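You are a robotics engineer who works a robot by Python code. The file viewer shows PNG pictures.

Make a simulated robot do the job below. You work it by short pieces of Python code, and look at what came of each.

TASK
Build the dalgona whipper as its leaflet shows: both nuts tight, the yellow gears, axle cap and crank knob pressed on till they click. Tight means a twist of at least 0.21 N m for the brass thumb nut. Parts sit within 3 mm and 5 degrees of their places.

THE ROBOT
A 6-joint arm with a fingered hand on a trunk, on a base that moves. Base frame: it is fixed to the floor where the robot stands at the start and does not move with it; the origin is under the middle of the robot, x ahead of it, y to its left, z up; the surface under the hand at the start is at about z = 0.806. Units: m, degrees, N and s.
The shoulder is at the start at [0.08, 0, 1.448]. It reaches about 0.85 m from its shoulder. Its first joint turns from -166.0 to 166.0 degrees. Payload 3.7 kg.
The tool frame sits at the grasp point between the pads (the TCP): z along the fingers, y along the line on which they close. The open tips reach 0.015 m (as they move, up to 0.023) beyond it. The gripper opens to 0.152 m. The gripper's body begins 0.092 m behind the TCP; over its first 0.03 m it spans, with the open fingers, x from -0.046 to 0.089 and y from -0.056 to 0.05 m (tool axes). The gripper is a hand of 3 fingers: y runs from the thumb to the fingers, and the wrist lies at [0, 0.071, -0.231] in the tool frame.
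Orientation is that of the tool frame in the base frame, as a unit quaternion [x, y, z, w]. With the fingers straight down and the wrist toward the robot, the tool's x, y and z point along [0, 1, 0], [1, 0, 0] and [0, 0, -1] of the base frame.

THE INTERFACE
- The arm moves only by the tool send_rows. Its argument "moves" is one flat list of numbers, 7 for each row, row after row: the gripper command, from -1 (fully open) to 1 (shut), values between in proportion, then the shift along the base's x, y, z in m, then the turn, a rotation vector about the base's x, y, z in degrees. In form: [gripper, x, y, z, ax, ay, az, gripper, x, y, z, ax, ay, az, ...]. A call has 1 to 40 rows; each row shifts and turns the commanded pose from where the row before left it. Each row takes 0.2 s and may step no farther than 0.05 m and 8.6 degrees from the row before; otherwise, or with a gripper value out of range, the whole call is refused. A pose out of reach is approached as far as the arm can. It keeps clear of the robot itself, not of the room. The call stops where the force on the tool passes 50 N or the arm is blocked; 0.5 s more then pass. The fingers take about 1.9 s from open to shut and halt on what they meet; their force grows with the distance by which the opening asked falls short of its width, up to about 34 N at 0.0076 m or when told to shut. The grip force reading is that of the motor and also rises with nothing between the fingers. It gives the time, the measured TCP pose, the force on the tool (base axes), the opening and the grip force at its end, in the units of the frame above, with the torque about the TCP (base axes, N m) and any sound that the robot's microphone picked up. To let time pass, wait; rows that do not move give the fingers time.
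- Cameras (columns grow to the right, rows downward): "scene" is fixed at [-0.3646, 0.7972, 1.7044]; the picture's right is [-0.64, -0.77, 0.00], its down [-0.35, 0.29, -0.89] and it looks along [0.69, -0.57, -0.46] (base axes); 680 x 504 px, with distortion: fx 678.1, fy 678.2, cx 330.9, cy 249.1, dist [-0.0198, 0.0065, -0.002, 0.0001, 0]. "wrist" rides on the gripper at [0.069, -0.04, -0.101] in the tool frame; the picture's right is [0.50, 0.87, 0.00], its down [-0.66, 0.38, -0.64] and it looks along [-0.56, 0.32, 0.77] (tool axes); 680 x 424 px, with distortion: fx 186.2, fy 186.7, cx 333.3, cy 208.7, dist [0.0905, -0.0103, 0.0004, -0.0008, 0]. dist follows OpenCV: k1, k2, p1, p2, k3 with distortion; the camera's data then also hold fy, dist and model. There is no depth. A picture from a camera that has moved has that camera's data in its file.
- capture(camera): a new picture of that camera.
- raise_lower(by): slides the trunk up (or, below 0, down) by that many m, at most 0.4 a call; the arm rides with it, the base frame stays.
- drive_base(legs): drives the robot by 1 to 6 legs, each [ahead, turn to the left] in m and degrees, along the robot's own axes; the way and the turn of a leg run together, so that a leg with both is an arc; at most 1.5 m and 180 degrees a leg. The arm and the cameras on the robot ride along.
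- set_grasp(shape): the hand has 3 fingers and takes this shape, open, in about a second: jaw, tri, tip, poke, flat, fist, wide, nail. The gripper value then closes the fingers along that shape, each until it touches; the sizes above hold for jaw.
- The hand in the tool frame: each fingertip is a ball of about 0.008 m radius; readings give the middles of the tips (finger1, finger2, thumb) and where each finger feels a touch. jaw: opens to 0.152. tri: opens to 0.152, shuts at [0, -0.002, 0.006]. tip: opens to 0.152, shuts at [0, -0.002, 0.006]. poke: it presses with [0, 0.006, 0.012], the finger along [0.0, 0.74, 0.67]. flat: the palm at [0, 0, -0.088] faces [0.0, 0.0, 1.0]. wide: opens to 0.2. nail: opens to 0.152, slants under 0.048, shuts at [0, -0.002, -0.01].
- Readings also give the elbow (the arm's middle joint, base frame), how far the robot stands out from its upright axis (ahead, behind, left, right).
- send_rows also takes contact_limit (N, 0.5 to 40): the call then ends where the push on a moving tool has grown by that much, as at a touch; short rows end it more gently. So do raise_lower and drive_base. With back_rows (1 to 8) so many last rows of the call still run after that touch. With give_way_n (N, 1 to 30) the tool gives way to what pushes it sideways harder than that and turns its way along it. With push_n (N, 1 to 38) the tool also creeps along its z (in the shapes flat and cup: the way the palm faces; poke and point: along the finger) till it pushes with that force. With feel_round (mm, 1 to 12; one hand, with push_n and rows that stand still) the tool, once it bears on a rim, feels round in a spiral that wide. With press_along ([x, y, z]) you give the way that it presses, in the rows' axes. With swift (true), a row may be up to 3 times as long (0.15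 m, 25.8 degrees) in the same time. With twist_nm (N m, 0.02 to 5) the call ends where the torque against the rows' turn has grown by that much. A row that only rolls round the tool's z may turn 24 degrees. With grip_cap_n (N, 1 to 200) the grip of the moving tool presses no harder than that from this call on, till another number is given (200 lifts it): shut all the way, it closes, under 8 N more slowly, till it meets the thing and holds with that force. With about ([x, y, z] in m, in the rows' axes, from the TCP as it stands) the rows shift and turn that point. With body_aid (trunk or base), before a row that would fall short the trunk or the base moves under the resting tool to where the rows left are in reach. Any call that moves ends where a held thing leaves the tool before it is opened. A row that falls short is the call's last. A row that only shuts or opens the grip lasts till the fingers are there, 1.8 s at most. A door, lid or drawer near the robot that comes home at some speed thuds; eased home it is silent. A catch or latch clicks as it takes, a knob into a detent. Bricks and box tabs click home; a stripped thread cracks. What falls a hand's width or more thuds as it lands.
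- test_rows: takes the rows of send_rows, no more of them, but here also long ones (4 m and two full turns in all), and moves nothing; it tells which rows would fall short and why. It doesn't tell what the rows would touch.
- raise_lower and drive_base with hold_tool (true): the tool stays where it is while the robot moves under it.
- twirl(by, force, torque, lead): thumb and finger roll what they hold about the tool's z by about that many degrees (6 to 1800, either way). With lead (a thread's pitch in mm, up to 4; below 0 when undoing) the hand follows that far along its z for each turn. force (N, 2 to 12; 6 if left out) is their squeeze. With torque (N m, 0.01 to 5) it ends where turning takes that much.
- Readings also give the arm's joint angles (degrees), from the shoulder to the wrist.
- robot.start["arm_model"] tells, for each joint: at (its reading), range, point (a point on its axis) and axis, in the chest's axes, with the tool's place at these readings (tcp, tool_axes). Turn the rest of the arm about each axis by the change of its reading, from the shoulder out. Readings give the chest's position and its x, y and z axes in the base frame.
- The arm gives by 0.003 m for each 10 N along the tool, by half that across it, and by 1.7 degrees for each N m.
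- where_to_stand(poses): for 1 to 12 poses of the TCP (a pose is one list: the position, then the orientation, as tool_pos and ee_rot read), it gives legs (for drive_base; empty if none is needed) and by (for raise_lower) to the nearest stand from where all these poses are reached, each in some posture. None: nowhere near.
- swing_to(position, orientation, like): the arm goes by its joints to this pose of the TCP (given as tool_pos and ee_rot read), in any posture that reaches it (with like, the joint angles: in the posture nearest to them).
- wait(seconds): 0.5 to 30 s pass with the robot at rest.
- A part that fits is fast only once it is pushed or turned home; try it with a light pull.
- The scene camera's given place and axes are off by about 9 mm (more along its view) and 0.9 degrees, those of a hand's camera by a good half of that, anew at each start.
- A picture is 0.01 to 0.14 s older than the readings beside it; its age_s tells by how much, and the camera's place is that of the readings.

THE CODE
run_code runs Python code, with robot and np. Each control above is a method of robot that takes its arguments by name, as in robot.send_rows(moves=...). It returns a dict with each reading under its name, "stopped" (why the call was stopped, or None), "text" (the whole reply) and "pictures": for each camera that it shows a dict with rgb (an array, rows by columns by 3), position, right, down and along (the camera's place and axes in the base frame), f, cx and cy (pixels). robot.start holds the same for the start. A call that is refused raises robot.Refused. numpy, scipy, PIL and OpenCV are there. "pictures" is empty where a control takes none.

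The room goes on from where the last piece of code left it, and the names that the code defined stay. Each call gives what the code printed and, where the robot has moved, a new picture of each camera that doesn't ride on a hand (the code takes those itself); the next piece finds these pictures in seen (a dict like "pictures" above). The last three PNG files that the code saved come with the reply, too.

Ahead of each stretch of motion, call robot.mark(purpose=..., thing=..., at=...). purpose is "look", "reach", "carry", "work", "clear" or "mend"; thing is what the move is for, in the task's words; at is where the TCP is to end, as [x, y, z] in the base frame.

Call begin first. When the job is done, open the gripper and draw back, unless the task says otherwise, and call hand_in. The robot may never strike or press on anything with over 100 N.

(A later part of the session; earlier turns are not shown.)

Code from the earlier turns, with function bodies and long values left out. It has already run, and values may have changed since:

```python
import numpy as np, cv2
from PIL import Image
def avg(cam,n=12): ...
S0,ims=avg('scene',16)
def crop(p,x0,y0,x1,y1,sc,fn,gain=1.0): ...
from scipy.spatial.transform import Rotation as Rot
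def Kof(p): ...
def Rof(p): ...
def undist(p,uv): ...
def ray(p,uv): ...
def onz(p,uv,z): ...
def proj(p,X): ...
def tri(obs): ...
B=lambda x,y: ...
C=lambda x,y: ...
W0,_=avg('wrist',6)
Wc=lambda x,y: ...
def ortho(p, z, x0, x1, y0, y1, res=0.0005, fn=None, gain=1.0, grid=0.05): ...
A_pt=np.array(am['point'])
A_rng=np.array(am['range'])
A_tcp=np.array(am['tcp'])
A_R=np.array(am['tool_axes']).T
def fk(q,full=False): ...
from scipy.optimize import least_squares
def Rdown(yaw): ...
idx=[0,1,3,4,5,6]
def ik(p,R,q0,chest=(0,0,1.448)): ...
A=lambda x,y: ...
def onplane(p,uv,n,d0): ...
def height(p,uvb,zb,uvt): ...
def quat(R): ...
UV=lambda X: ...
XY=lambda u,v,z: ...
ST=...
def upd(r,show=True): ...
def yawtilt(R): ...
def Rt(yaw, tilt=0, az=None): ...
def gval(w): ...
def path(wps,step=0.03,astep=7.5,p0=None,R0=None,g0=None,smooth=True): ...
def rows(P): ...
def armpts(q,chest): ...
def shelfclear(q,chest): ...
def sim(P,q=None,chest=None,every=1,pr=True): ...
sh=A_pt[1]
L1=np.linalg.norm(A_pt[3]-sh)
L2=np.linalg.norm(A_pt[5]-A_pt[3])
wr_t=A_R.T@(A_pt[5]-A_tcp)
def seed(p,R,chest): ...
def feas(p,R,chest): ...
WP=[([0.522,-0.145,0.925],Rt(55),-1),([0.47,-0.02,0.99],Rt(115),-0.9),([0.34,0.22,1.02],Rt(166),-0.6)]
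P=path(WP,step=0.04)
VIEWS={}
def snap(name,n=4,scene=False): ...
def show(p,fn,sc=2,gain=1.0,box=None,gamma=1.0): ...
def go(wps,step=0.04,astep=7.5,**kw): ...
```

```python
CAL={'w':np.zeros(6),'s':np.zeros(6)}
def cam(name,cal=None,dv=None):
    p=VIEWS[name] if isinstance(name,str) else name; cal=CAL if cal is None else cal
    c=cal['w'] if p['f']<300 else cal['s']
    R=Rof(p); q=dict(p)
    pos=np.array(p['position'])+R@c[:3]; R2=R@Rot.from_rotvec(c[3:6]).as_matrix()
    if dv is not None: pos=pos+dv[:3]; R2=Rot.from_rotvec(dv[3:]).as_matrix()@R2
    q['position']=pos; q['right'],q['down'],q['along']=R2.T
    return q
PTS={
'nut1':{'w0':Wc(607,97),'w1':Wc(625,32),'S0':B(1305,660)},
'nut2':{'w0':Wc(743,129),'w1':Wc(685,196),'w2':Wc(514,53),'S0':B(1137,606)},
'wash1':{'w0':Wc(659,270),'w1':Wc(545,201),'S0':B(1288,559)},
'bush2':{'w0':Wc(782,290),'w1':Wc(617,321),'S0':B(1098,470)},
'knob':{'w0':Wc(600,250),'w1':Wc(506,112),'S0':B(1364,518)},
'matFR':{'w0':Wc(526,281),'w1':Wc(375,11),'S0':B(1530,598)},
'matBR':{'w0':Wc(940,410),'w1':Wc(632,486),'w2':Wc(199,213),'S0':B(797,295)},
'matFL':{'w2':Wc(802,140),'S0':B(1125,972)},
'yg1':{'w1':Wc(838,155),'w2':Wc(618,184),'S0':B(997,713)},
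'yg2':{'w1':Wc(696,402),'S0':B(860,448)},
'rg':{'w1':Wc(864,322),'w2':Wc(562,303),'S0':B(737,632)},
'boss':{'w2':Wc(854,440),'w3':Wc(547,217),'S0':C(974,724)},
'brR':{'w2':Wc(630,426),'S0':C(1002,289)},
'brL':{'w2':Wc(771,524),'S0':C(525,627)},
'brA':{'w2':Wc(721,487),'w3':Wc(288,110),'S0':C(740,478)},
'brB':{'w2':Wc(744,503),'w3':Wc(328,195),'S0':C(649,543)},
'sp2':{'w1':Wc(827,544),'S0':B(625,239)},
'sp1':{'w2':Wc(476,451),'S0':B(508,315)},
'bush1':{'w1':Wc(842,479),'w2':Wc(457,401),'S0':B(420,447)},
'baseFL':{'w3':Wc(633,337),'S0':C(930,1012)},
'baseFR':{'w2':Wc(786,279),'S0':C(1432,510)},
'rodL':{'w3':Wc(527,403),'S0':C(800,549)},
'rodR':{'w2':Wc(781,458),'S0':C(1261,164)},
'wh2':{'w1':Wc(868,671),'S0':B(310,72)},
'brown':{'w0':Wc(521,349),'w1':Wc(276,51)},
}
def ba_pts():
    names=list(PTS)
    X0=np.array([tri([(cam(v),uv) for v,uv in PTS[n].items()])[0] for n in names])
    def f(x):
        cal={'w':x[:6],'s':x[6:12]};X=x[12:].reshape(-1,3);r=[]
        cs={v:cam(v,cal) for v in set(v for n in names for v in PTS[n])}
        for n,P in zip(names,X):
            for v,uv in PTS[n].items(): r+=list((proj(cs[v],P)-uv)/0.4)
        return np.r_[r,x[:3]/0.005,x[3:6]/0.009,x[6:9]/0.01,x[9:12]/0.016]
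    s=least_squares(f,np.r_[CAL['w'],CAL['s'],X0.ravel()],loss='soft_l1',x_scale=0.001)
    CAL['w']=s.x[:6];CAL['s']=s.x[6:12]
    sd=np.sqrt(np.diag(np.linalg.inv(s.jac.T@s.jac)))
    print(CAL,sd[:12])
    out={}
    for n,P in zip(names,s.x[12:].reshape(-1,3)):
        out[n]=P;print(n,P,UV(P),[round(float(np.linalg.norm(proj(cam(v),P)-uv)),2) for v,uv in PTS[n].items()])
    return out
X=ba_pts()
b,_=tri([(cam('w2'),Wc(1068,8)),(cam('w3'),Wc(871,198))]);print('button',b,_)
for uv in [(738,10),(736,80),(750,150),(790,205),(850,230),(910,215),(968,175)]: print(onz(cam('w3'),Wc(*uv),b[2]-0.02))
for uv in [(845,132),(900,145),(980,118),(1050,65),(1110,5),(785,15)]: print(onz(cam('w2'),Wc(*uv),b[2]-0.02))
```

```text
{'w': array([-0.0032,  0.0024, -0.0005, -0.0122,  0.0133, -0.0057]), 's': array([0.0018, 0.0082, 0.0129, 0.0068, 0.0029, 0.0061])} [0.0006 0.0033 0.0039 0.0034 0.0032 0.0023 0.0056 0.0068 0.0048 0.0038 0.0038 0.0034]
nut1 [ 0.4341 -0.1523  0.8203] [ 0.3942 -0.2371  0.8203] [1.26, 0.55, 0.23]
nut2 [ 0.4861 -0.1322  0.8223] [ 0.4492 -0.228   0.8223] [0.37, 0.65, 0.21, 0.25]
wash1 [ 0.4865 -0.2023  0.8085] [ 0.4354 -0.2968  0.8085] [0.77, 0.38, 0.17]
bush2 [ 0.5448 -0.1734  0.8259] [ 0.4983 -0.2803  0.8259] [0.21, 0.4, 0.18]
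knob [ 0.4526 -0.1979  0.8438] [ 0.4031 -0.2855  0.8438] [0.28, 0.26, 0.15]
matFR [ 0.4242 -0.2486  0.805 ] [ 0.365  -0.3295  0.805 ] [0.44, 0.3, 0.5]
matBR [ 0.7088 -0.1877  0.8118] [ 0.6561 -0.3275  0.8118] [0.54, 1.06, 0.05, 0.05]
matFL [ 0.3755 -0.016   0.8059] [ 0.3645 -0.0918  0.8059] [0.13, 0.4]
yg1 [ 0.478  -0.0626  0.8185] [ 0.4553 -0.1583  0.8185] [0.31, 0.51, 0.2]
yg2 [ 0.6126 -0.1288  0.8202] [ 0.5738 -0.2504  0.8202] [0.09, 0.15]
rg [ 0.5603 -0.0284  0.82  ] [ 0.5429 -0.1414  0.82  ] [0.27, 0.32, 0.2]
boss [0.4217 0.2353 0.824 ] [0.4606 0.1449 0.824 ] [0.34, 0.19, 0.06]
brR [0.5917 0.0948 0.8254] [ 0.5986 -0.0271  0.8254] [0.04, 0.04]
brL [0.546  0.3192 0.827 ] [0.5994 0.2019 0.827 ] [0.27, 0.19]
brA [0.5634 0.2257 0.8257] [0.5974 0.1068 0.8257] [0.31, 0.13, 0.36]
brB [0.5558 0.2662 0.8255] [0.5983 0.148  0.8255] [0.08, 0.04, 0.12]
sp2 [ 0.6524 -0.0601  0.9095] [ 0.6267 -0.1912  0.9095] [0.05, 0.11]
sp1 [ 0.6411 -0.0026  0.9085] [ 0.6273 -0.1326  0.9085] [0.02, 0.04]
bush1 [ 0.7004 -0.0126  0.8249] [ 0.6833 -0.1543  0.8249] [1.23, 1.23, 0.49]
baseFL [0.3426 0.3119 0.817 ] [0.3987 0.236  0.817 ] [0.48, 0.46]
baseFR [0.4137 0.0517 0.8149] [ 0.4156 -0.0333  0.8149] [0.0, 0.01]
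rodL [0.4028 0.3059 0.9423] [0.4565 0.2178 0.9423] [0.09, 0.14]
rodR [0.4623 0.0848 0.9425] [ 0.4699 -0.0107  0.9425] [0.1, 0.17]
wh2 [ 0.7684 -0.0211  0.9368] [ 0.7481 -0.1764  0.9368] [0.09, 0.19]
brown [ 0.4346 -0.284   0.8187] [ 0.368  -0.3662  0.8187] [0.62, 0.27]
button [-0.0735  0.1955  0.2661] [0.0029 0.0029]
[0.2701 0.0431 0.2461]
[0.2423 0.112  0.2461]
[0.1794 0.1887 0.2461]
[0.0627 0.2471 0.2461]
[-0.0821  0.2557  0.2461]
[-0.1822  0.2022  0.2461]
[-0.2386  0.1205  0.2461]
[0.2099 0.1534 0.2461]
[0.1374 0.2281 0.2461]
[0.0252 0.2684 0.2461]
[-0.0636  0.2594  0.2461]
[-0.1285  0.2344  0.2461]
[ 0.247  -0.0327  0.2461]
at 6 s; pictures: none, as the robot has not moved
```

```python
r=upd(robot.drive_base(legs=[[0.165,0]])); print(r['robot x, y, heading'],r['chest position'])
show(snap('w4',scene=True),'a.png')
if not r['stopped'] and abs(ST['p'][0]-0.503)<0.012 and abs(ST['p'][1]-0.219)<0.015:
    r=upd(robot.raise_lower(by=-0.165)); print(r['chest position'])
    show(snap('w5',scene=True),'b.png')
```

```text
t 8.0 p [0.5005 0.2206 1.0229] yaw 165.46 tilt 0.26 F [-1.3, 0.2, 0.0] T [0.0, 0.0, -0.03] w 0.121 gf 0.1 q [-51.5, 7.5, 0.0, 121.5, -37.8, -106.5, -132.6] STOP: None
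[0.1627, -0.0004, 0.1] [0.1612, -0.0004, 1.4483]
t 10.5 p [0.5033 0.2188 0.8572] yaw 165.46 tilt 0.23 F [0.1, 0.5, -0.9] T [0.01, -0.01, 0.0] w 0.121 gf 0.1 q [-51.5, 7.6, 0.0, 121.7, -37.8, -106.6, -132.7] STOP: None
[0.1659, 0.0001, 1.2833]
at 11 s; pictures: scene, a.png, b.png
```

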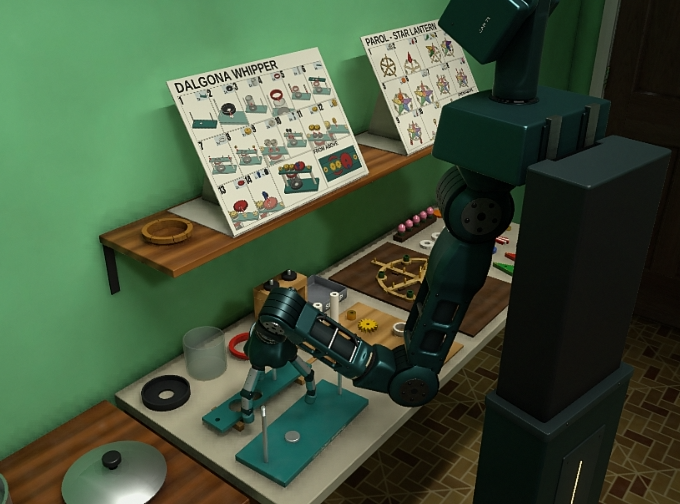

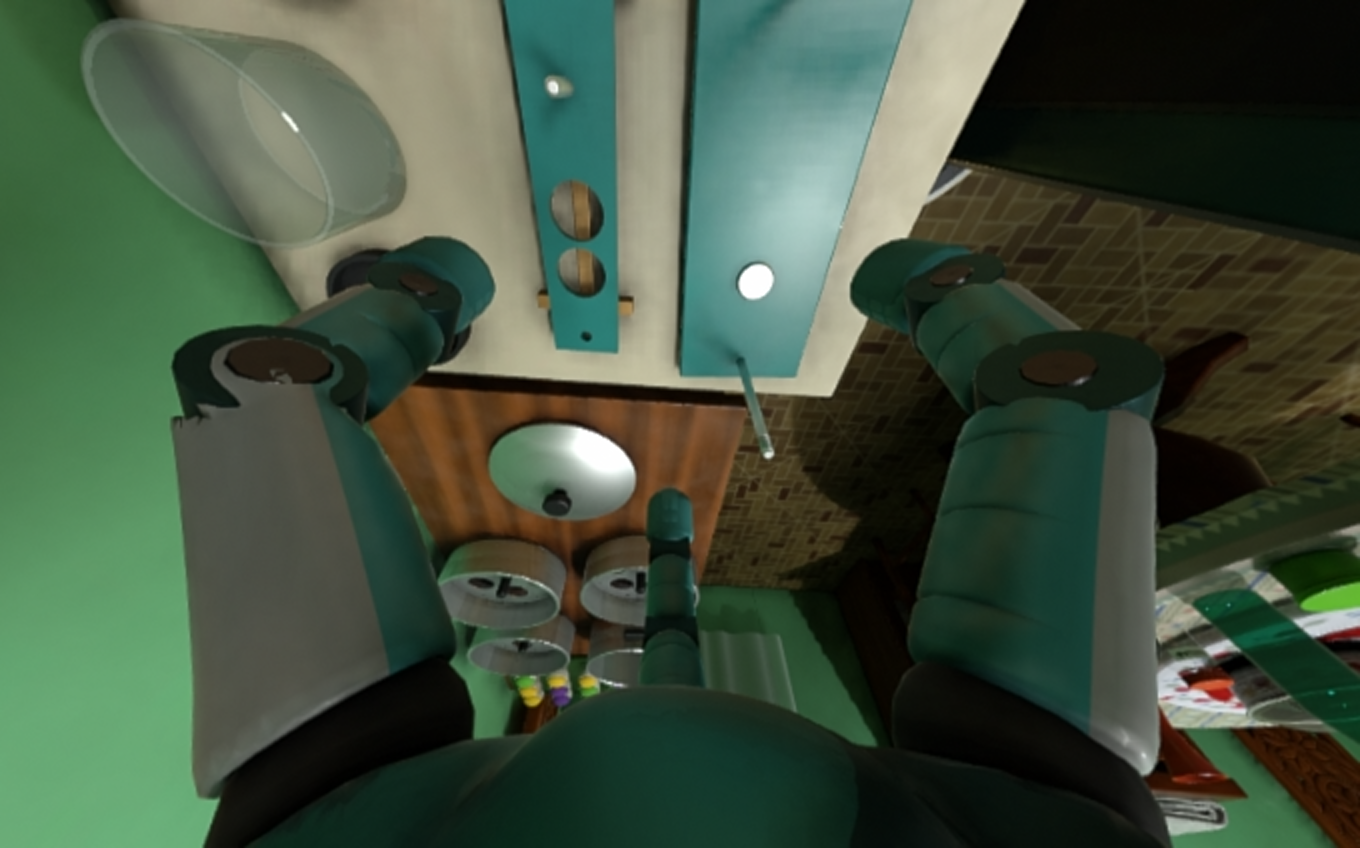

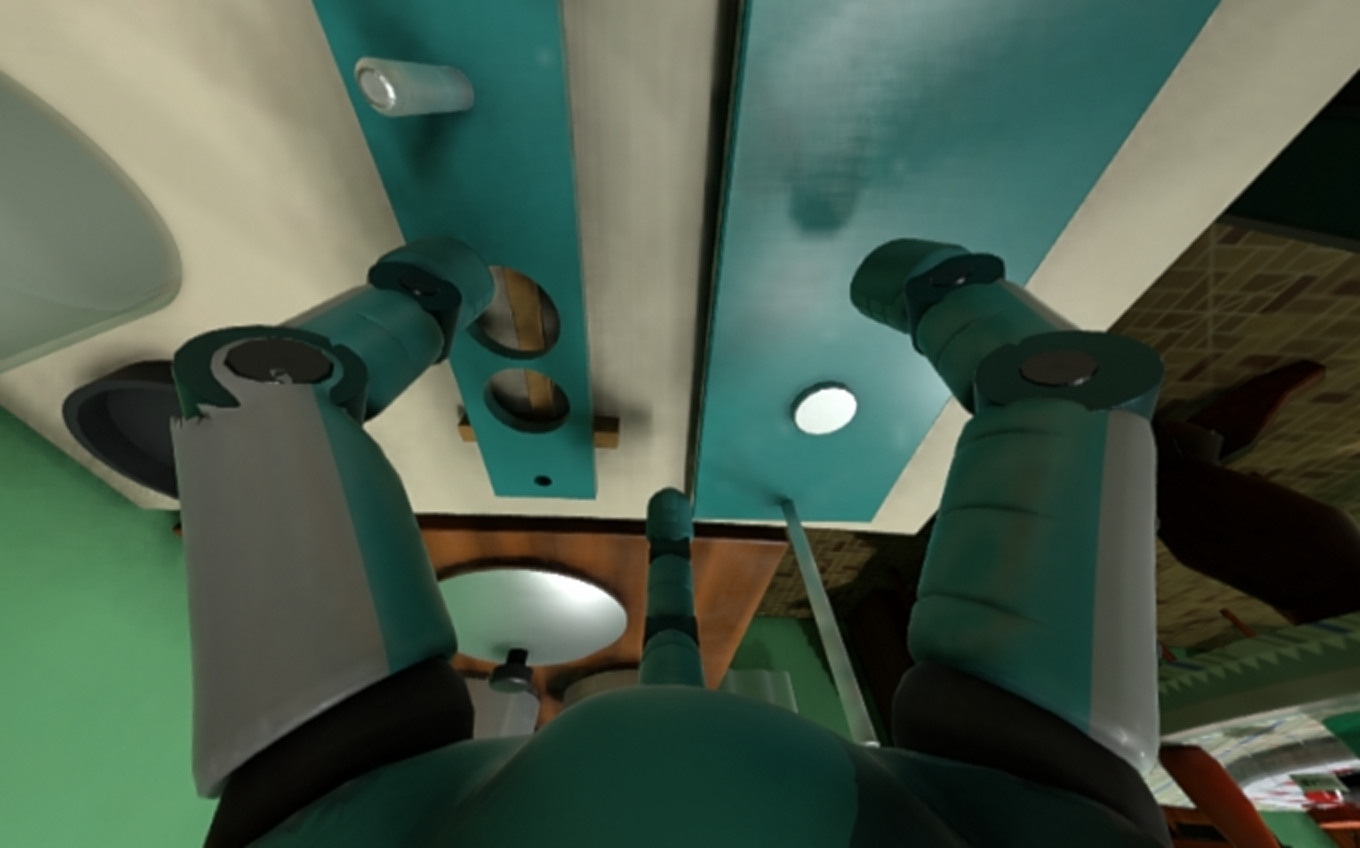

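```python
from scipy.ndimage import map_coordinates, gaussian_filter1d
from scipy.sparse import lil_matrix
DV={}   # per view pose corrections
def camv(name): return cam(name,None,DV.get(name))
def handmask(p):
    m=np.zeros(p['rgb'].shape[:2],np.uint8)
    if p['f']>300: return m
    for poly in [[(84,170),(150,158),(190,175),(200,215),(232,300),(240,366),(240,424),(60,424),(94,390)],[(585,170),(520,158),(482,175),(474,215),(450,300),(440,366),(440,424),(610,424),(582,390)],[(200,372),(260,365),(290,348),(335,338),(380,348),(410,365),(480,372),(480,424),(200,424)],[(320,270),(350,270),(354,345),(316,345)]]:
        cv2.fillPoly(m,[np.int32(poly)],1)
    q=cam(p); kn=[(535,183),(335,300),(138,180)]
    for t,k,kr in zip(p['tips'],kn,[36,12,36]):
        X=p['tool_p']+p['tool_R']@t; uv=proj(q,X); d=(X-q['position'])@q['along']; rr=0.0105/d*186*1.25
        for s in np.linspace(0,1,10):
            cv2.circle(m,tuple(np.int32(np.round(uv*s+np.array(k)*(1-s)))),int(rr*s+kr*(1-s)),1,-1)
    return m
# features: dict(type, par(list), free(mask)); circle par=[x,y,z,r]; hline par=[x,y,z,ang,len] (moves only along its normal); vcyl par=[x,y,r,z0,z1]
FE={}; OBS={}
def curve(ft,q,arc=None,n=48):
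    t=ft['type'];a=ft['par']
    if t=='circle':
        a0=np.arctan2(q['position'][1]-a[1],q['position'][0]-a[0])   # 0 = side nearest the camera
        arc=arc or [(0,360)]
        an=np.concatenate([np.radians(np.arange(s,e,360/n)) for s,e in arc])+a0
        f=lambda an:np.c_[a[0]+a[3]*np.cos(an),a[1]+a[3]*np.sin(an),np.full(len(an),a[2])]
        return f(an),f(an+0.01)
    if t=='hline':
        arc=arc or [(-1,1)]
        s=np.concatenate([np.arange(s,e,2/n) for s,e in arc])*a[4]/2; d=np.array([np.cos(a[3]),np.sin(a[3]),0])
        P=np.array(a[:3])+s[:,None]*d; return P,P+d*1e-4
    if t=='vcyl':
        arc=arc or [(0,1)]
        s=np.concatenate([np.arange(s,e,2/n) for s,e in arc]); z=a[3]+s*(a[4]-a[3])
        d=np.array(a[:2])-q['position'][:2]; D=np.linalg.norm(d); d/=D; nn=np.array([-d[1],d[0]]); sn=a[2]/D
        P=np.concatenate([np.c_[np.tile(np.array(a[:2])+a[2]*(sg*nn*np.sqrt(1-sn*sn)-d*sn),(len(z),1)),z] for sg in (1,-1)])
        return P,P+np.array([0,0,1e-4])
def edges(vn,fn,arc=None,sr=2.5,n=48,thr=4,mask=True,q=None):
    p=VIEWS[vn]; q=q or camv(vn); P,P2=curve(FE[fn],q,arc,n)
    uv=proj(q,P); tg=proj(q,P2)-uv; tg/=np.linalg.norm(tg,axis=1,keepdims=True); nr=np.c_[-tg[:,1],tg[:,0]]
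    H,W=p['rgb'].shape[:2]
    if 'mask' not in p: p['mask']=handmask(p)
    c=(P-q['position'])@Rof(q)
    ok=(uv[:,0]>3)&(uv[:,0]<W-4)&(uv[:,1]>3)&(uv[:,1]<H-4)&(c[:,2]>0)&(np.hypot(c[:,0],c[:,1])<2.2*c[:,2])
    if mask: ok[ok]&=p['mask'][uv[ok,1].astype(int),uv[ok,0].astype(int)]==0
    uv,nr,tg=uv[ok],nr[ok],tg[ok]
    if len(uv)==0: return np.zeros((0,2))
    s=np.arange(-sr-1,sr+1.01,0.125)
    prof=0
    for o in (-0.6,0,0.6):
        G=uv[:,None]+nr[:,None]*s[None,:,None]+tg[:,None]*o
        prof=prof+np.stack([map_coordinates(p['rgb'][...,k],[G[...,1],G[...,0]],order=1,mode='nearest') for k in range(3)],-1)/3
    g=np.linalg.norm(gaussian_filter1d(prof,4,axis=1,order=1),axis=-1)*8
    out=[]
    for i in range(len(uv)):
        pk=[j for j in range(8,len(s)-8) if g[i,j]>=g[i,j-1] and g[i,j]>g[i,j+1] and g[i,j]>thr]
        if not pk: continue
        j=max(pk,key=lambda j:g[i,j]*np.exp(-0.5*(s[j]/(0.7*sr))**2))
        d=0.5*(g[i,j-1]-g[i,j+1])/(g[i,j-1]-2*g[i,j]+g[i,j+1])
        out.append(uv[i]+nr[i]*(s[j]+d*0.125))
    return np.array(out).reshape(-1,2)
def fdist(t,a,o,d):
    if t=='vcyl':
        dh=d[:,:2]/np.linalg.norm(d[:,:2],axis=1,keepdims=True); w=np.array(a[:2])-o[:2]
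        return np.abs(dh[:,0]*w[1]-dh[:,1]*w[0])-a[2]
    P=o+d*((a[2]-o[2])/d[:,2])[:,None]
    if t=='circle': return np.hypot(P[:,0]-a[0],P[:,1]-a[1])-a[3]
    return -(P[:,0]-a[0])*np.sin(a[3])+(P[:,1]-a[1])*np.cos(a[3])
def mkobs(vn,fn,uv,arc=None,w=1.0):
    p=VIEWS[vn];q=camv(vn);R=Rof(q);ft=FE[fn];o=q['position']
    rc=undist(p,uv); f0=fdist(ft['type'],ft['par'],o,rc@R.T)
    gx=fdist(ft['type'],ft['par'],o,undist(p,uv+[0.05,0])@R.T)-f0; gy=fdist(ft['type'],ft['par'],o,undist(p,uv+[0,0.05])@R.T)-f0
    return dict(uv=uv,rc=rc,sc=1/np.maximum(np.hypot(gx,gy)/0.05,1e-6),arc=arc,w=w)
def observe(vn,fn,arc=None,sr=2.5,w=1.0,**k):
    uv=edges(vn,fn,arc,sr,**k)
    if len(uv)>=5: OBS[vn,fn]=mkobs(vn,fn,uv,arc,w); OBS[vn,fn]['k']=k
    else: OBS.pop((vn,fn),None)
def reobs(sr=1.5,views=None,feats=None):
    for (vn,fn),o in list(OBS.items()):
        if (views is None or vn in views) and (feats is None or fn in feats) and FE[fn]['type']!='pt' and not o.get('fixed'): observe(vn,fn,o['arc'],sr,o['w'],**o.get('k',{}))
def circ(n,c,r,**k): FE[n]=dict(type='circle',par=np.array([c[0],c[1],c[2],r],float),**k)
def hline(n,a,b,**k):
    a=np.array(a);b=np.array(b);m=(a+b)/2; FE[n]=dict(type='hline',par=np.array([*m,np.arctan2(b[1]-a[1],b[0]-a[0]),np.linalg.norm(b-a)]),**k)
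def vcyl(n,c,r,z0,z1,**k): FE[n]=dict(type='vcyl',par=np.array([c[0],c[1],r,z0,z1],float),**k)
def point(n,c,**k): FE[n]=dict(type='pt',par=np.array(c,float),**k)
def obspt(vn,fn,uv,w=1.0): OBS[vn,fn]=dict(uv=np.array([uv],float),rc=undist(VIEWS[vn],uv),w=w,arc=None)
NP={'circle':4,'hline':4,'vcyl':3,'pt':3}
SIGV=np.array([0.001,0.001,0.001,0.003,0.003,0.003])
def ores(o,t,a,pos,R):
    if t=='pt':
        c=(np.array(a[:3])-pos)@R; return (c[:2]/c[2]-o['rc'][0,:2])*o['f']
    return fdist(t,a,pos,o['rc']@R.T)*o['sc']
def solve(views=None,feats=None,cal=False,pr=True,extra=None,use=None):
    """views / feats: those that are free."""
    keys=[k for k in OBS if (cal or (views and k[0] in views) or (feats and k[1] in feats)) and (use is None or use(*k))]
    views=[v for v in (views or []) if VIEWS[v]['f']<300]; feats=list(feats or [])
    x0=[];ix={}
    def add(k,v): ix[k]=slice(len(x0),len(x0)+len(v)); x0.extend(v)
    if cal: add('cw',CAL['w']);add('cs',CAL['s'])
    for v in views: add(('v',v),DV.get(v,np.zeros(6)))
    for f in feats: add(('f',f),FE[f]['par'][:NP[FE[f]['type']]])
    x0=np.array(x0,float); allv=set(k[0] for k in keys)
    RB={v:(np.array(VIEWS[v]['position']),Rof(VIEWS[v])) for v in allv}
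    for k in keys: OBS[k]['f']=VIEWS[k[0]]['f']
    def par(x,f):
        a=FE[f]['par']
        return np.r_[x[ix['f',f]],a[NP[FE[f]['type']]:]] if ('f',f) in ix else a
    def poses(x):
        cw=x[ix['cw']] if cal else CAL['w']; cs=x[ix['cs']] if cal else CAL['s']; out={}
        Rw=Rot.from_rotvec(cw[3:]).as_matrix();Rs=Rot.from_rotvec(cs[3:]).as_matrix()
        for v in allv:
            pos,R=RB[v]; c,Rc=(cw,Rw) if VIEWS[v]['f']<300 else (cs,Rs)
            pos=pos+R@c[:3];R=R@Rc; dv=x[ix['v',v]] if ('v',v) in ix else DV.get(v)
            if dv is not None: pos=pos+dv[:3];R=Rot.from_rotvec(dv[3:]).as_matrix()@R
            out[v]=(pos,R)
        return out
    Wt={k:None for k in keys}
    def f(x):
        ps=poses(x); r=[]
        for k in keys: r.append(ores(OBS[k],FE[k[1]]['type'],par(x,k[1]),*ps[k[0]])*Wt[k])
        if cal: r+=[x[ix['cw']]/np.array([.004]*3+[.009]*3),x[ix['cs']]/np.array([.01]*3+[.016]*3)]
        for v in views:
            dv=x[ix['v',v]]; lever=VIEWS[v]['tool_p']-VIEWS[v]['position']
            r.append(np.r_[dv[:3]+np.cross(dv[3:],lever),dv[3:]]/SIGV/VIEWS[v].get('loose',1))
        for ff in feats:
            n=NP[FE[ff]['type']]; a=x[ix['f',ff]]; r.append((a-x0[ix['f',ff]])/np.array([0.02,0.02,0.02,0.1])[:n])
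            for j,(m,s) in FE[ff].get('prior',{}).items(): r.append([(a[j]-m)/s])
        if extra: r.append(extra(lambda ff:par(x,ff)))
        return np.concatenate(r)
    x=x0.copy()
    for c in (1.5,0.6,0.4):
        ps=poses(x)
        for k in keys:
            o=OBS[k];e=ores(o,FE[k[1]]['type'],par(x,k[1]),*ps[k[0]])
            if FE[k[1]]['type']=='pt': Wt[k]=o['w']/0.4/np.sqrt(1+(np.linalg.norm(e)/(3*c))**2)
            else: Wt[k]=o['w']/0.25*min(1,np.sqrt((8 if FE[k[1]]['type']=='circle' else 4)/len(e)))/np.sqrt(1+(e/c)**2)
        for it in range(3):
            r0=f(x);J=np.stack([(f(x+np.eye(len(x))[i]*1e-6)-r0)/1e-6 for i in range(len(x))],1) if it==0 else J
            x=x-np.linalg.solve(J.T@J,J.T@r0)
    sd=np.sqrt(np.diag(np.linalg.inv(J.T@J))); ps=poses(x)
    res={k:ores(OBS[k],FE[k[1]]['type'],par(x,k[1]),*ps[k[0]]) for k in keys}
    if cal: CAL['w']=x[ix['cw']];CAL['s']=x[ix['cs']]
    for v in views: DV[v]=x[ix['v',v]]
    for ff in feats: FE[ff]['par']=par(x,ff)
    if pr:
        if cal: print('cal w',CAL['w'],sd[ix['cw']],'\ncal s',CAL['s'])
        for v in views: print(v,'dtool mm',((toolpose(v)[0]-VIEWS[v]['tool_p'])*1000).round(1),'deg',np.degrees(DV[v][3:]).round(2),'sd',(sd[ix['v',v]][:3]*1000).round(1))
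        for ff in feats:
            if pr is True or ff in pr: print(ff,FE[ff]['par'][:4],'sd',(sd[ix['f',ff]]*1000).round(1),{k[0]:round(float(np.median(np.abs(res[k]))),2) for k in keys if k[1]==ff})
    return res
def toolpose(v):
    p=VIEWS[v];dv=DV.get(v,np.zeros(6));Rd=Rot.from_rotvec(dv[3:]).as_matrix(); c=cam(v)['position']
    return c+dv[:3]+Rd@(p['tool_p']-c),Rd@p['tool_R']
def overlay(vn,fn,feats=None,box=None,sc=2,gain=1.0,gamma=1.0,pts=True,marks=(),ret=False):
    p=VIEWS[vn];q=camv(vn);H,W=p['rgb'].shape[:2];box=box or (0,0,W,H)
    im=255*np.clip(p['rgb'][box[1]:box[3],box[0]:box[2]].astype(np.float32)*gain/255,0,1)**gamma
    im=np.clip(cv2.resize(im,None,fx=sc,fy=sc,interpolation=cv2.INTER_CUBIC),0,255).astype(np.uint8).copy()
    T=lambda uv:tuple(int(round(x)) for x in (np.array(uv)-box[:2]+0.5)*sc-0.5)
    for f in (feats if feats is not None else [k[1] for k in OBS if k[0]==vn]):
        if FE[f]['type']=='pt': cv2.drawMarker(im,T(proj(q,FE[f]['par'])),(255,0,255),0,9,1)
        else:
            for uv in proj(q,curve(FE[f],q,None,60)[0]):
                if np.abs(uv).max()<2000: cv2.circle(im,T(uv),1,(255,0,255),-1)
        if pts and (vn,f) in OBS:
            for uv in OBS[vn,f]['uv']: cv2.circle(im,T(uv),1,(0,255,0),-1)
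    for Xm in marks: cv2.drawMarker(im,T(proj(q,Xm)),(255,0,0),0,11,1)
    if ret: return im
    Image.fromarray(im).save(fn)
def tiles(items,fn,size=380,cols=4,**k):
    ims=[]
    for vn,c,half,feats in items:
        q=camv(vn);H,W=q['rgb'].shape[:2]; uv=proj(q,c); d=(np.array(c)-q['position'])@q['along']; h=max(8,int(half/d*q['f']*(1.25 if q['f']<300 else 1)))
        h=min(h,H//2-1)
        x0=int(np.clip(uv[0]-h,0,W-2*h));y0=int(np.clip(uv[1]-h,0,H-2*h))
        im=overlay(vn,None,feats,(x0,y0,x0+2*h,y0+2*h),size/(2*h),ret=True,**k); im=cv2.resize(im,(size,size)).copy()
        cv2.putText(im,'%s %d,%d x%.2f'%(vn,x0,y0,size/(2*h)),(3,14),0,0.45,(255,255,0),1); ims.append(im)
    while len(ims)%cols: ims.append(np.zeros_like(ims[0]))
    Image.fromarray(np.vstack([np.hstack(ims[i:i+cols]) for i in range(0,len(ims),cols)])).save(fn)
hc=np.array([0.703,0.349,0.81])
tiles([(v,X['boss'],0.025,[]) for v in ['w2','w3','w4','w5']]+[('w3',hc,0.06,[]),('S0',hc,0.06,[]),('w5',X['brB'],0.03,[]),('w5',[0.574,0.165,0.845],0.025,[])]+[('w2',[0.43,-0.095,0.81],0.035,[]),('w1',X['wh2']-[0,0,0.02],0.04,[]),('w2',[0.725,0.135,0.81],0.06,[]),('w1',X['bush1'],0.04,[])],'a.png',gamma=0.8)
```

```text
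at 11 s; pictures: a.png
```

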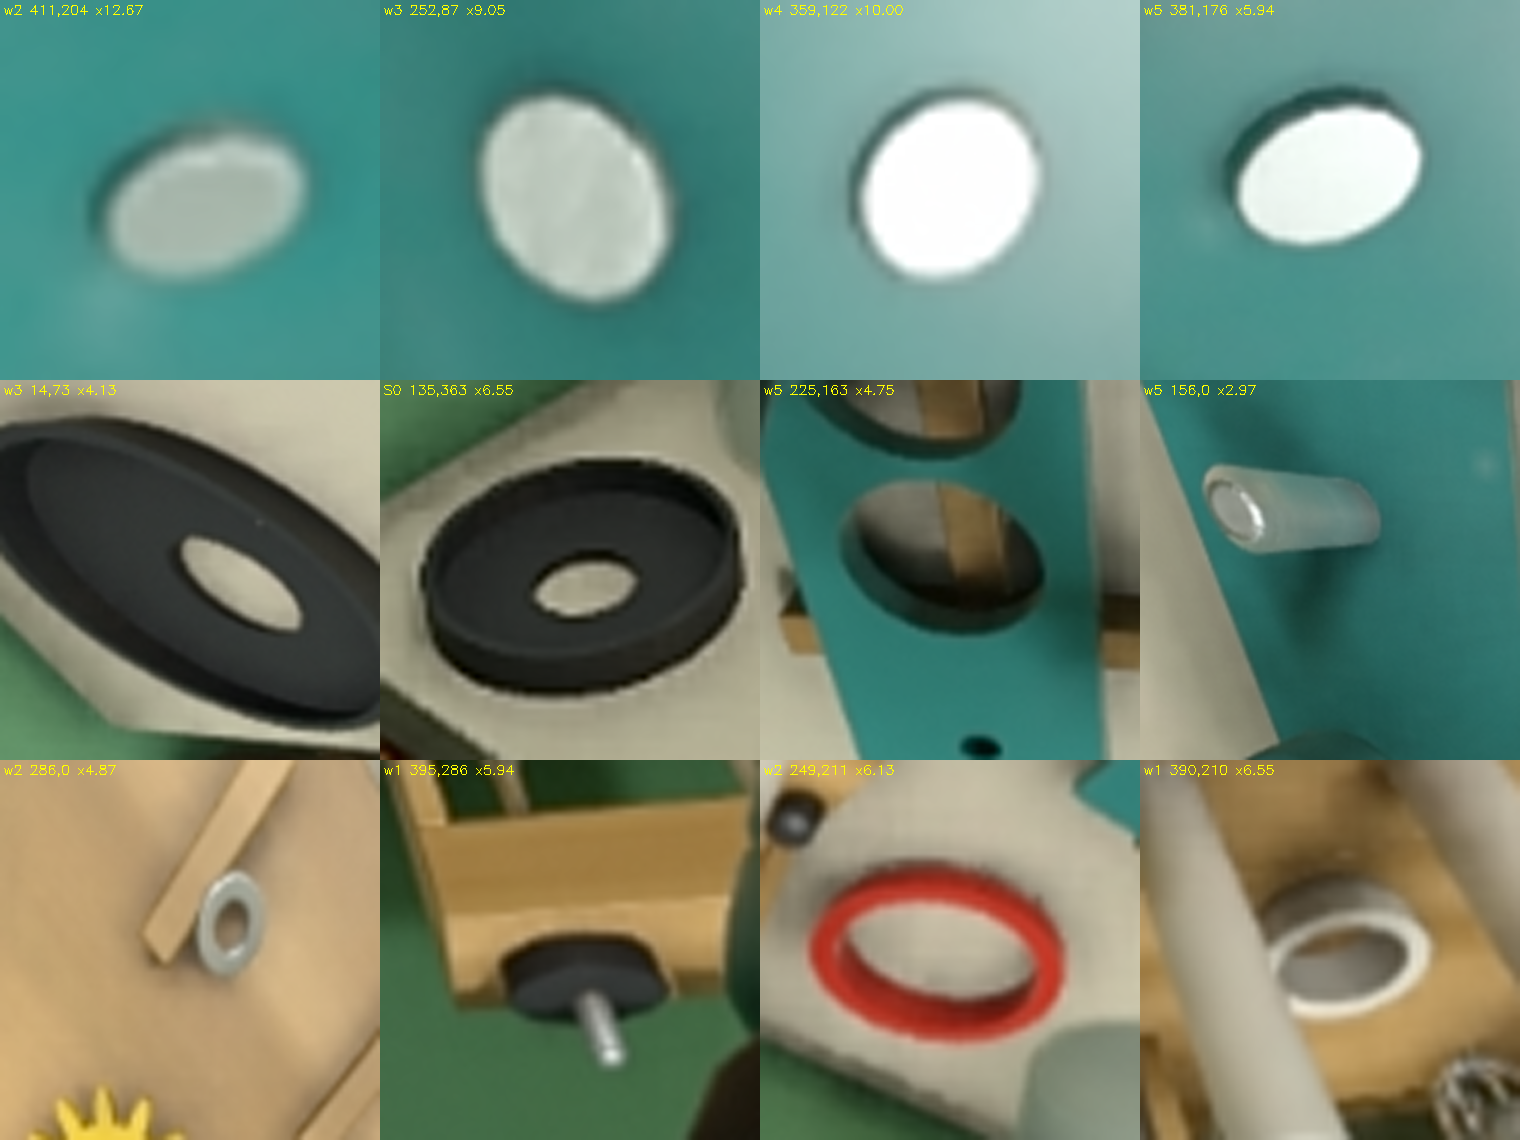

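```python
PTS['boss'].update(w4=Wc(756,281),w5=Wc(825,410))
PTS['brL'].update(w4=Wc(586,336),w5=Wc(543,481))
PTS['brA'].update(w4=Wc(577,210))
PTS['brB'].update(w4=Wc(581,272),w5=Wc(527,400))
PTS['baseFL'].update(w4=Wc(797,377),w5=Wc(871,521))
PTS['baseBL']={'w3':Wc(503,334),'w4':Wc(681,375),'w5':Wc(695,517),'S0':C(634,845)}
PTS['baseBR']={'w2':Wc(686,376),'S0':C(1157,386)}
PTS['rodL'].update(w4=Wc(768,454))
PTS['axle']={'w4':Wc(553,86),'w5':Wc(376,88),'w1':Wc(1345,356),'w2':Wc(683,489),'S0':C(863,296)}
PTS['brFL']={'w4':Wc(618,352),'w5':Wc(596,499),'w2':Wc(797,517),'S0':C(553,690)}
PTS['brBL']={'w4':Wc(556,349),'w5':Wc(495,495),'w2':Wc(763,536),'S0':C(434,617)}
PTS['brBR']={'w2':Wc(602,430),'S0':C(975,242)}
PTS['brFR']={'w2':Wc(638,402),'S0':C(1090,296)}
PTS['tabFL']={'w3':Wc(685,361),'w4':Wc(832,396),'w5':Wc(916,533)}
PTS.pop('brown')
for n,o in PTS.items():
    point('p_'+n,tri([(cam(v),uv) for v,uv in o.items()])[0])
    for v,uv in o.items(): obspt(v,'p_'+n,uv)
WV=['w0','w1','w2','w3','w4','w5']
res=solve(WV,list(FE),cal=True)
```

```text
cal w [-0.003   0.0047 -0.0001 -0.0051  0.0078 -0.0021] [0.0008 0.0019 0.002  0.0031 0.0032 0.0032] 
cal s [-0.0047  0.0046  0.0082  0.0045  0.0067  0.0043]
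w0 dtool mm [0.2 0.1 0.1] deg [-0.02 -0.12 -0.1 ] sd [0.9 0.9 0.8]
w1 dtool mm [-0.3 -0.6 -0.3] deg [-0.03  0.12  0.08] sd [0.8 0.8 0.7]
w2 dtool mm [ 0.   0.4 -0.2] deg [ 0.02 -0.04  0.03] sd [0.9 0.9 0.8]
w3 dtool mm [-0.2 -0.2  1. ] deg [-0.08  0.1   0.02] sd [0.9 0.9 0.8]
w4 dtool mm [-0.2  0.3 -0.8] deg [ 0.07 -0.09  0.03] sd [0.9 0.8 0.8]
w5 dtool mm [0.3 0.  0.4] deg [ 0.02 -0.   -0.01] sd [0.8 0.8 0.7]
p_nut1 [ 0.434  -0.1532  0.8194] sd [0.8 0.8 2.9] {'w0': 0.32, 'w1': 0.21, 'S0': 0.03}
p_nut2 [ 0.4871 -0.1329  0.8203] sd [0.8 0.8 2.9] {'w0': 0.13, 'w1': 0.1, 'w2': 0.08, 'S0': 0.06}
p_wash1 [ 0.4866 -0.204   0.8073] sd [1.1 1.1 3.1] {'w0': 0.18, 'w1': 0.14, 'S0': 0.04}
p_bush2 [ 0.5461 -0.1752  0.824 ] sd [1.3 1.1 3.2] {'w0': 0.23, 'w1': 0.43, 'S0': 0.12}
p_knob [ 0.4527 -0.1993  0.8429] sd [0.9 1.1 3. ] {'w0': 0.25, 'w1': 0.15, 'S0': 0.03}
p_matFR [ 0.4234 -0.2502  0.8044] sd [1.1 1.3 3. ] {'w0': 0.12, 'w1': 0.03, 'S0': 0.1}
p_matBR [ 0.7125 -0.1906  0.8088] sd [2.6 1.6 3.4] {'w0': 0.16, 'w1': 0.25, 'w2': 0.1, 'S0': 0.17}
p_matFL [ 0.3761 -0.0151  0.8052] sd [0.7 0.8 2.8] {'w2': 0.0, 'S0': 0.01}
p_yg1 [ 0.4787 -0.0628  0.817 ] sd [0.7 0.7 2.8] {'w1': 0.03, 'w2': 0.05, 'S0': 0.05}
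p_yg2 [ 0.6141 -0.1305  0.8179] sd [1.6 1.2 3.1] {'w1': 0.02, 'S0': 0.04}
p_rg [ 0.5619 -0.0288  0.8181] sd [1.  0.9 2.8] {'w1': 0.05, 'w2': 0.05, 'S0': 0.17}
p_boss [0.4233 0.2358 0.8217] sd [1.1 1.  2.7] {'w2': 0.18, 'w3': 0.11, 'S0': 0.15, 'w4': 0.05, 'w5': 0.09}
p_brR [0.5936 0.0949 0.8238] sd [1.3 1.2 2.9] {'w2': 0.07, 'S0': 0.08}
p_brL [0.5485 0.3198 0.8243] sd [1.4 1.5 2.8] {'w2': 0.37, 'S0': 0.06, 'w4': 0.04, 'w5': 0.1}
p_brA [0.5668 0.2253 0.8232] sd [1.3 1.2 2.8] {'w2': 0.17, 'w3': 0.08, 'S0': 0.03, 'w4': 0.2}
p_brB [0.5594 0.2665 0.8225] sd [1.3 1.3 2.8] {'w2': 0.22, 'w3': 0.02, 'S0': 0.06, 'w4': 0.08, 'w5': 0.11}
p_sp2 [ 0.6549 -0.0614  0.9077] sd [1.6 1.2 2.8] {'w1': 0.04, 'S0': 0.09}
p_sp1 [ 0.6428 -0.0026  0.9078] sd [1.5 1.2 2.8] {'w2': 0.07, 'S0': 0.12}
p_bush1 [ 0.7026 -0.0134  0.8225] sd [1.7 1.4 3. ] {'w1': 0.64, 'w2': 0.73, 'S0': 0.32}
p_baseFL [0.3432 0.313  0.8159] sd [1.4 1.3 2.7] {'w3': 0.24, 'S0': 0.12, 'w4': 0.2, 'w5': 0.06}
p_baseFR [0.4147 0.0524 0.8141] sd [0.8 0.9 2.8] {'w2': 0.14, 'S0': 0.2}
p_rodL [0.4041 0.3081 0.9417] sd [1.3 1.3 2.7] {'w3': 0.37, 'S0': 0.15, 'w4': 0.38}
p_rodR [0.4638 0.0856 0.9422] sd [0.9 1.  2.7] {'w2': 0.03, 'S0': 0.05}
p_wh2 [ 0.772  -0.0227  0.934 ] sd [2.  1.6 2.8] {'w1': 0.04, 'S0': 0.05}
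p_baseBL [0.4533 0.3413 0.8159] sd [1.5 1.4 2.8] {'w3': 0.77, 'w4': 0.1, 'w5': 0.31, 'S0': 0.15}
p_baseBR [0.5212 0.0818 0.8162] sd [1.1 1.  2.8] {'w2': 0.27, 'S0': 0.34}
p_axle [0.5789 0.1645 0.8614] sd [1.1 1.1 2.7] {'w4': 0.09, 'w5': 0.04, 'w1': 0.08, 'w2': 0.14, 'S0': 0.16}
p_brFL [0.5182 0.3283 0.8237] sd [1.4 1.5 2.8] {'w4': 0.09, 'w5': 0.24, 'w2': 0.52, 'S0': 0.06}
p_brBL [0.5725 0.3397 0.8235] sd [1.6 1.6 2.8] {'w4': 0.24, 'w5': 0.36, 'w2': 0.64, 'S0': 0.22}
p_brBR [0.6213 0.0849 0.8229] sd [1.4 1.3 2.9] {'w2': 0.34, 'S0': 0.41}
p_brFR [0.5685 0.0749 0.8254] sd [1.2 1.1 2.8] {'w2': 0.07, 'S0': 0.09}
p_tabFL [0.2872 0.3325 0.8018] sd [1.8 1.7 3. ] {'w3': 0.04, 'w4': 0.1, 'w5': 0.09}
at 11 s; pictures: none, as the robot has not moved
```

```python
G=lambda n:FE['p_'+n]['par'].copy()
zb=0.816
def atz(p,z): return np.array([p[0],p[1],z])
circ('boss',G('boss'),0.0135)
circ('brA',atz(G('brA'),0.8235),0.0185);circ('brB',atz(G('brB'),0.8235),0.0185)
circ('brL',atz(G('brL'),0.8235),0.0045);circ('brR',atz(G('brR'),0.8235),0.0045)
for n,a,b in [('F','FL','FR'),('B','BL','BR'),('L','FL','BL'),('R','FR','BR')]:
    hline('base'+n,atz(G('base'+a),zb),atz(G('base'+b),zb)); hline('bre'+n,atz(G('br'+a),0.8235),atz(G('br'+b),0.8235))
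hline('matF',atz(G('matFL'),0.8055),atz(G('matFR'),0.8055),prior={2:(0.806,0.001)}); hline('matR',atz(G('matBR'),0.8055),atz(G('matFR'),0.8055))
vcyl('rodL',G('rodL'),0.004,0.825,0.92);vcyl('rodR',G('rodR'),0.004,0.825,0.92)
circ('nut1',G('nut1'),0.0135);circ('nut2',G('nut2'),0.0135);circ('wash1',G('wash1'),0.008)
circ('bush2',G('bush2'),0.020);circ('bush2i',G('bush2'),0.015)
hc=onz(camv('S0'),(135+205.5/6.55,363+207/6.55),0.804);print(hc,onz(camv('w3'),Wc(145,245),0.804))
circ('holdT',atz(hc,0.817),0.048);circ('holdB',atz(hc,0.802),0.048)
FAR=[(105,255)];NEAR=[(-75,75)]
for v in ['w2','w3','w4','w5']: observe(v,'boss')
for v in ['w2','w3','w4','w5','S0']:
    for f in ['brA','brB']: observe(v,f,sr=2)
for v in ['w4','w5']: observe(v,'brL',sr=1.5,n=24)
observe('w2','brR',sr=1.5,n=24)
for v,fs in {'w1':['baseR','matF','matR','breB','breF'],'w0':['matF','matR'],'w2':['baseF','baseL','baseB','baseR','breB','breL','matF','matR'],'w3':['baseF','baseL','baseB','breB'],'w4':['baseF','baseL','baseB','breB','breF','breL'],'w5':['baseF','baseL','baseB','breB','breF','breL'],'S0':['baseF','baseB','baseL','baseR','breB','breF','breL','breR','matR']}.items():
    for f in fs: observe(v,f,[(-0.9,0.9)],sr=1.8)
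for v in ['w3','w4','w5','S0']: observe(v,'rodL',sr=1.5)
for v in ['w1','w2','S0']: observe(v,'rodR',sr=1.5)
for v in ['w0','w1']:
    for f in ['nut1','nut2','wash1','bush2','bush2i']: observe(v,f,sr=2)
for f in ['nut2','bush2','bush2i']: observe('w2',f,sr=2.5)
for v in ['w3','S0','w5','w4']: observe(v,'holdT',FAR,sr=3,n=72);observe(v,'holdB',NEAR,sr=3,n=72)
for k in list(OBS):
    if k[1].startswith('p_'): OBS[k]['w']=0.6
def same(g,a,b,n=2,s=1e-4): return (g(a)[:n]-g(b)[:n])/s
def ex(g):
    return np.r_[same(g,'holdT','holdB'),same(g,'bush2','bush2i',3),(g('holdT')[3]-g('holdB')[3])/1e-4,
      [(g(f)[2]-g('baseF')[2])/2e-4 for f in ['baseB','baseL','baseR']],[(g(f)[2]-g('brA')[2])/2e-4 for f in ['brB','brL','brR','breF','breB','breL','breR']],(g('matF')[2]-g('matR')[2])/2e-4]
EF=[f for f in FE if not f.startswith('p_')]
res=solve(WV,list(FE),cal=True,extra=ex,pr=False);reobs(1.3)
res=solve(WV,list(FE),cal=True,extra=ex,pr=EF)
overlay('w5','a.png');overlay('w3','b.png');overlay('w2','c.png')
```

```text
[0.6999 0.3493 0.804 ] [0.6989 0.3501 0.804 ]
cal w [-0.0027  0.0043  0.0004 -0.0028  0.0082 -0.0027] [0.0007 0.0013 0.0012 0.0018 0.0027 0.0029] 
cal s [-0.0051 -0.0014  0.0106 -0.0003  0.0064  0.0002]
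w0 dtool mm [-0.   0.1  0.7] deg [-0.01  0.   -0.01] sd [0.9 0.9 0.6]
w1 dtool mm [-0.4 -0.7 -0.8] deg [-0.09  0.06  0.03] sd [0.7 0.7 0.5]
w2 dtool mm [ 0.4  1.  -0.6] deg [-0.02  0.03  0.05] sd [0.8 0.8 0.6]
w3 dtool mm [-0.3 -0.4  0.8] deg [-0.04  0.02 -0.07] sd [0.7 0.8 0.7]
w4 dtool mm [-0.2  0.2 -0.3] deg [ 0.04 -0.    0.02] sd [0.8 0.8 0.6]
w5 dtool mm [ 0.4 -0.2  0.5] deg [0.03 0.12 0.04] sd [0.6 0.7 0.6]
boss [0.4231 0.2355 0.8216 0.0137] sd [1.  0.9 1.4 0.1] {'w2': 0.2, 'w3': 0.08, 'w4': 0.09, 'w5': 0.11}
brA [0.5668 0.2256 0.8227 0.0187] sd [1.1 1.1 1.4 0.1] {'w2': 0.13, 'w3': 0.08, 'w4': 0.13, 'w5': 0.09, 'S0': 0.09}
brB [0.5587 0.2666 0.8226 0.0187] sd [1.2 1.1 1.4 0.1] {'w2': 0.24, 'w3': 0.1, 'w4': 0.09, 'w5': 0.13, 'S0': 0.1}
brL [0.5482 0.3195 0.8227 0.0043] sd [1.3 1.3 1.4 0.1] {'w4': 0.04, 'w5': 0.08}
brR [0.5931 0.0946 0.8227 0.0041] sd [0.9 1.  1.4 0.2] {'w2': 0.05}
baseF [ 0.378   0.1824  0.8163 -1.3099] sd [ 5.2 19.3  1.3  3.8] {'w2': 0.24, 'w3': 0.22, 'w4': 0.21, 'w5': 0.12, 'S0': 0.16}
breF [ 0.5429  0.2015  0.8228 -1.3716] sd [ 4.1 19.6  1.4  3.9] {'w1': 0.08, 'w4': 0.19, 'w5': 0.3, 'S0': 0.09}
baseB [ 0.488   0.2118  0.8167 -1.3122] sd [ 5.2 19.3  1.4  3.9] {'w2': 0.27, 'w3': 0.46, 'w4': 0.11, 'w5': 0.42, 'S0': 0.09}
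breB [ 0.5978  0.2125  0.8226 -1.3744] sd [ 4.1 19.6  1.4  3.9] {'w1': 0.11, 'w2': 0.03, 'w3': 0.07, 'w4': 0.12, 'w5': 0.06, 'S0': 0.06}
baseL [0.3984 0.3264 0.8162 0.2567] sd [19.3  5.2  1.4  5.8] {'w2': 0.33, 'w3': 0.06, 'w4': 0.04, 'w5': 0.17, 'S0': 0.11}
breL [0.5454 0.3341 0.8226 0.1962] sd [19.6  4.1  1.4 10.5] {'w2': 0.05, 'w4': 0.07, 'w5': 0.12, 'S0': 0.05}
baseR [0.4679 0.0672 0.8162 0.2627] sd [19.3  5.2  1.3  5.5] {'w1': 0.11, 'w2': 0.11, 'S0': 0.09}
breR [0.5949 0.0798 0.8227 0.2018] sd [19.6  4.2  1.4 26.7] {'S0': 0.04}
matF [ 0.3988 -0.1328  0.8059 -1.3734] sd [ 4.  19.6  0.9  4.2] {'w0': 0.16, 'w2': 0.14}
matR [ 0.5681 -0.2211  0.8059 -2.945 ] sd [19.6  4.1  0.9  4.1] {'w1': 0.09, 'w0': 0.13, 'S0': 0.14}
rodL [0.4044 0.3077 0.004  0.825 ] sd [1.2 1.1 0.1] {'w3': 0.11, 'w4': 0.13, 'w5': 0.19, 'S0': 0.26}
rodR [0.4636 0.0858 0.0039 0.825 ] sd [0.6 0.8 0.1] {'w1': 0.06, 'w2': 0.12, 'S0': 0.15}
nut1 [ 0.4348 -0.1521  0.8338  0.0122] sd [ 1.1  1.  10.6  0.7] {'w0': 0.17, 'w1': 0.17}
nut2 [ 0.4875 -0.1329  0.8168  0.0133] sd [0.8 0.7 1.9 0.1] {'w0': 0.15, 'w1': 0.11, 'w2': 0.16}
wash1 [ 0.4839 -0.2     0.8199  0.0072] sd [ 2.   3.3 10.8  0.4] {'w0': 0.08, 'w1': 0.1}
bush2 [ 0.5486 -0.1763  0.8208  0.0206] sd [1.2 1.  2.  0.2] {'w0': 0.08, 'w1': 0.07, 'w2': 0.04}
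bush2i [ 0.5486 -0.1763  0.8208  0.0154] sd [1.2 1.  2.  0.1] {'w0': 0.07, 'w1': 0.06, 'w2': 0.05}
holdT [0.7001 0.3497 0.8157 0.0486] sd [1.7 1.6 1.4 0.2] {'w3': 0.08, 'S0': 0.08, 'w5': 0.06}
holdB [0.7001 0.3497 0.8003 0.0486] sd [1.7 1.6 1.5 0.2] {'w3': 0.05, 'S0': 0.05, 'w4': 0.1}
at 11 s; pictures: a.png, b.png, c.png
```

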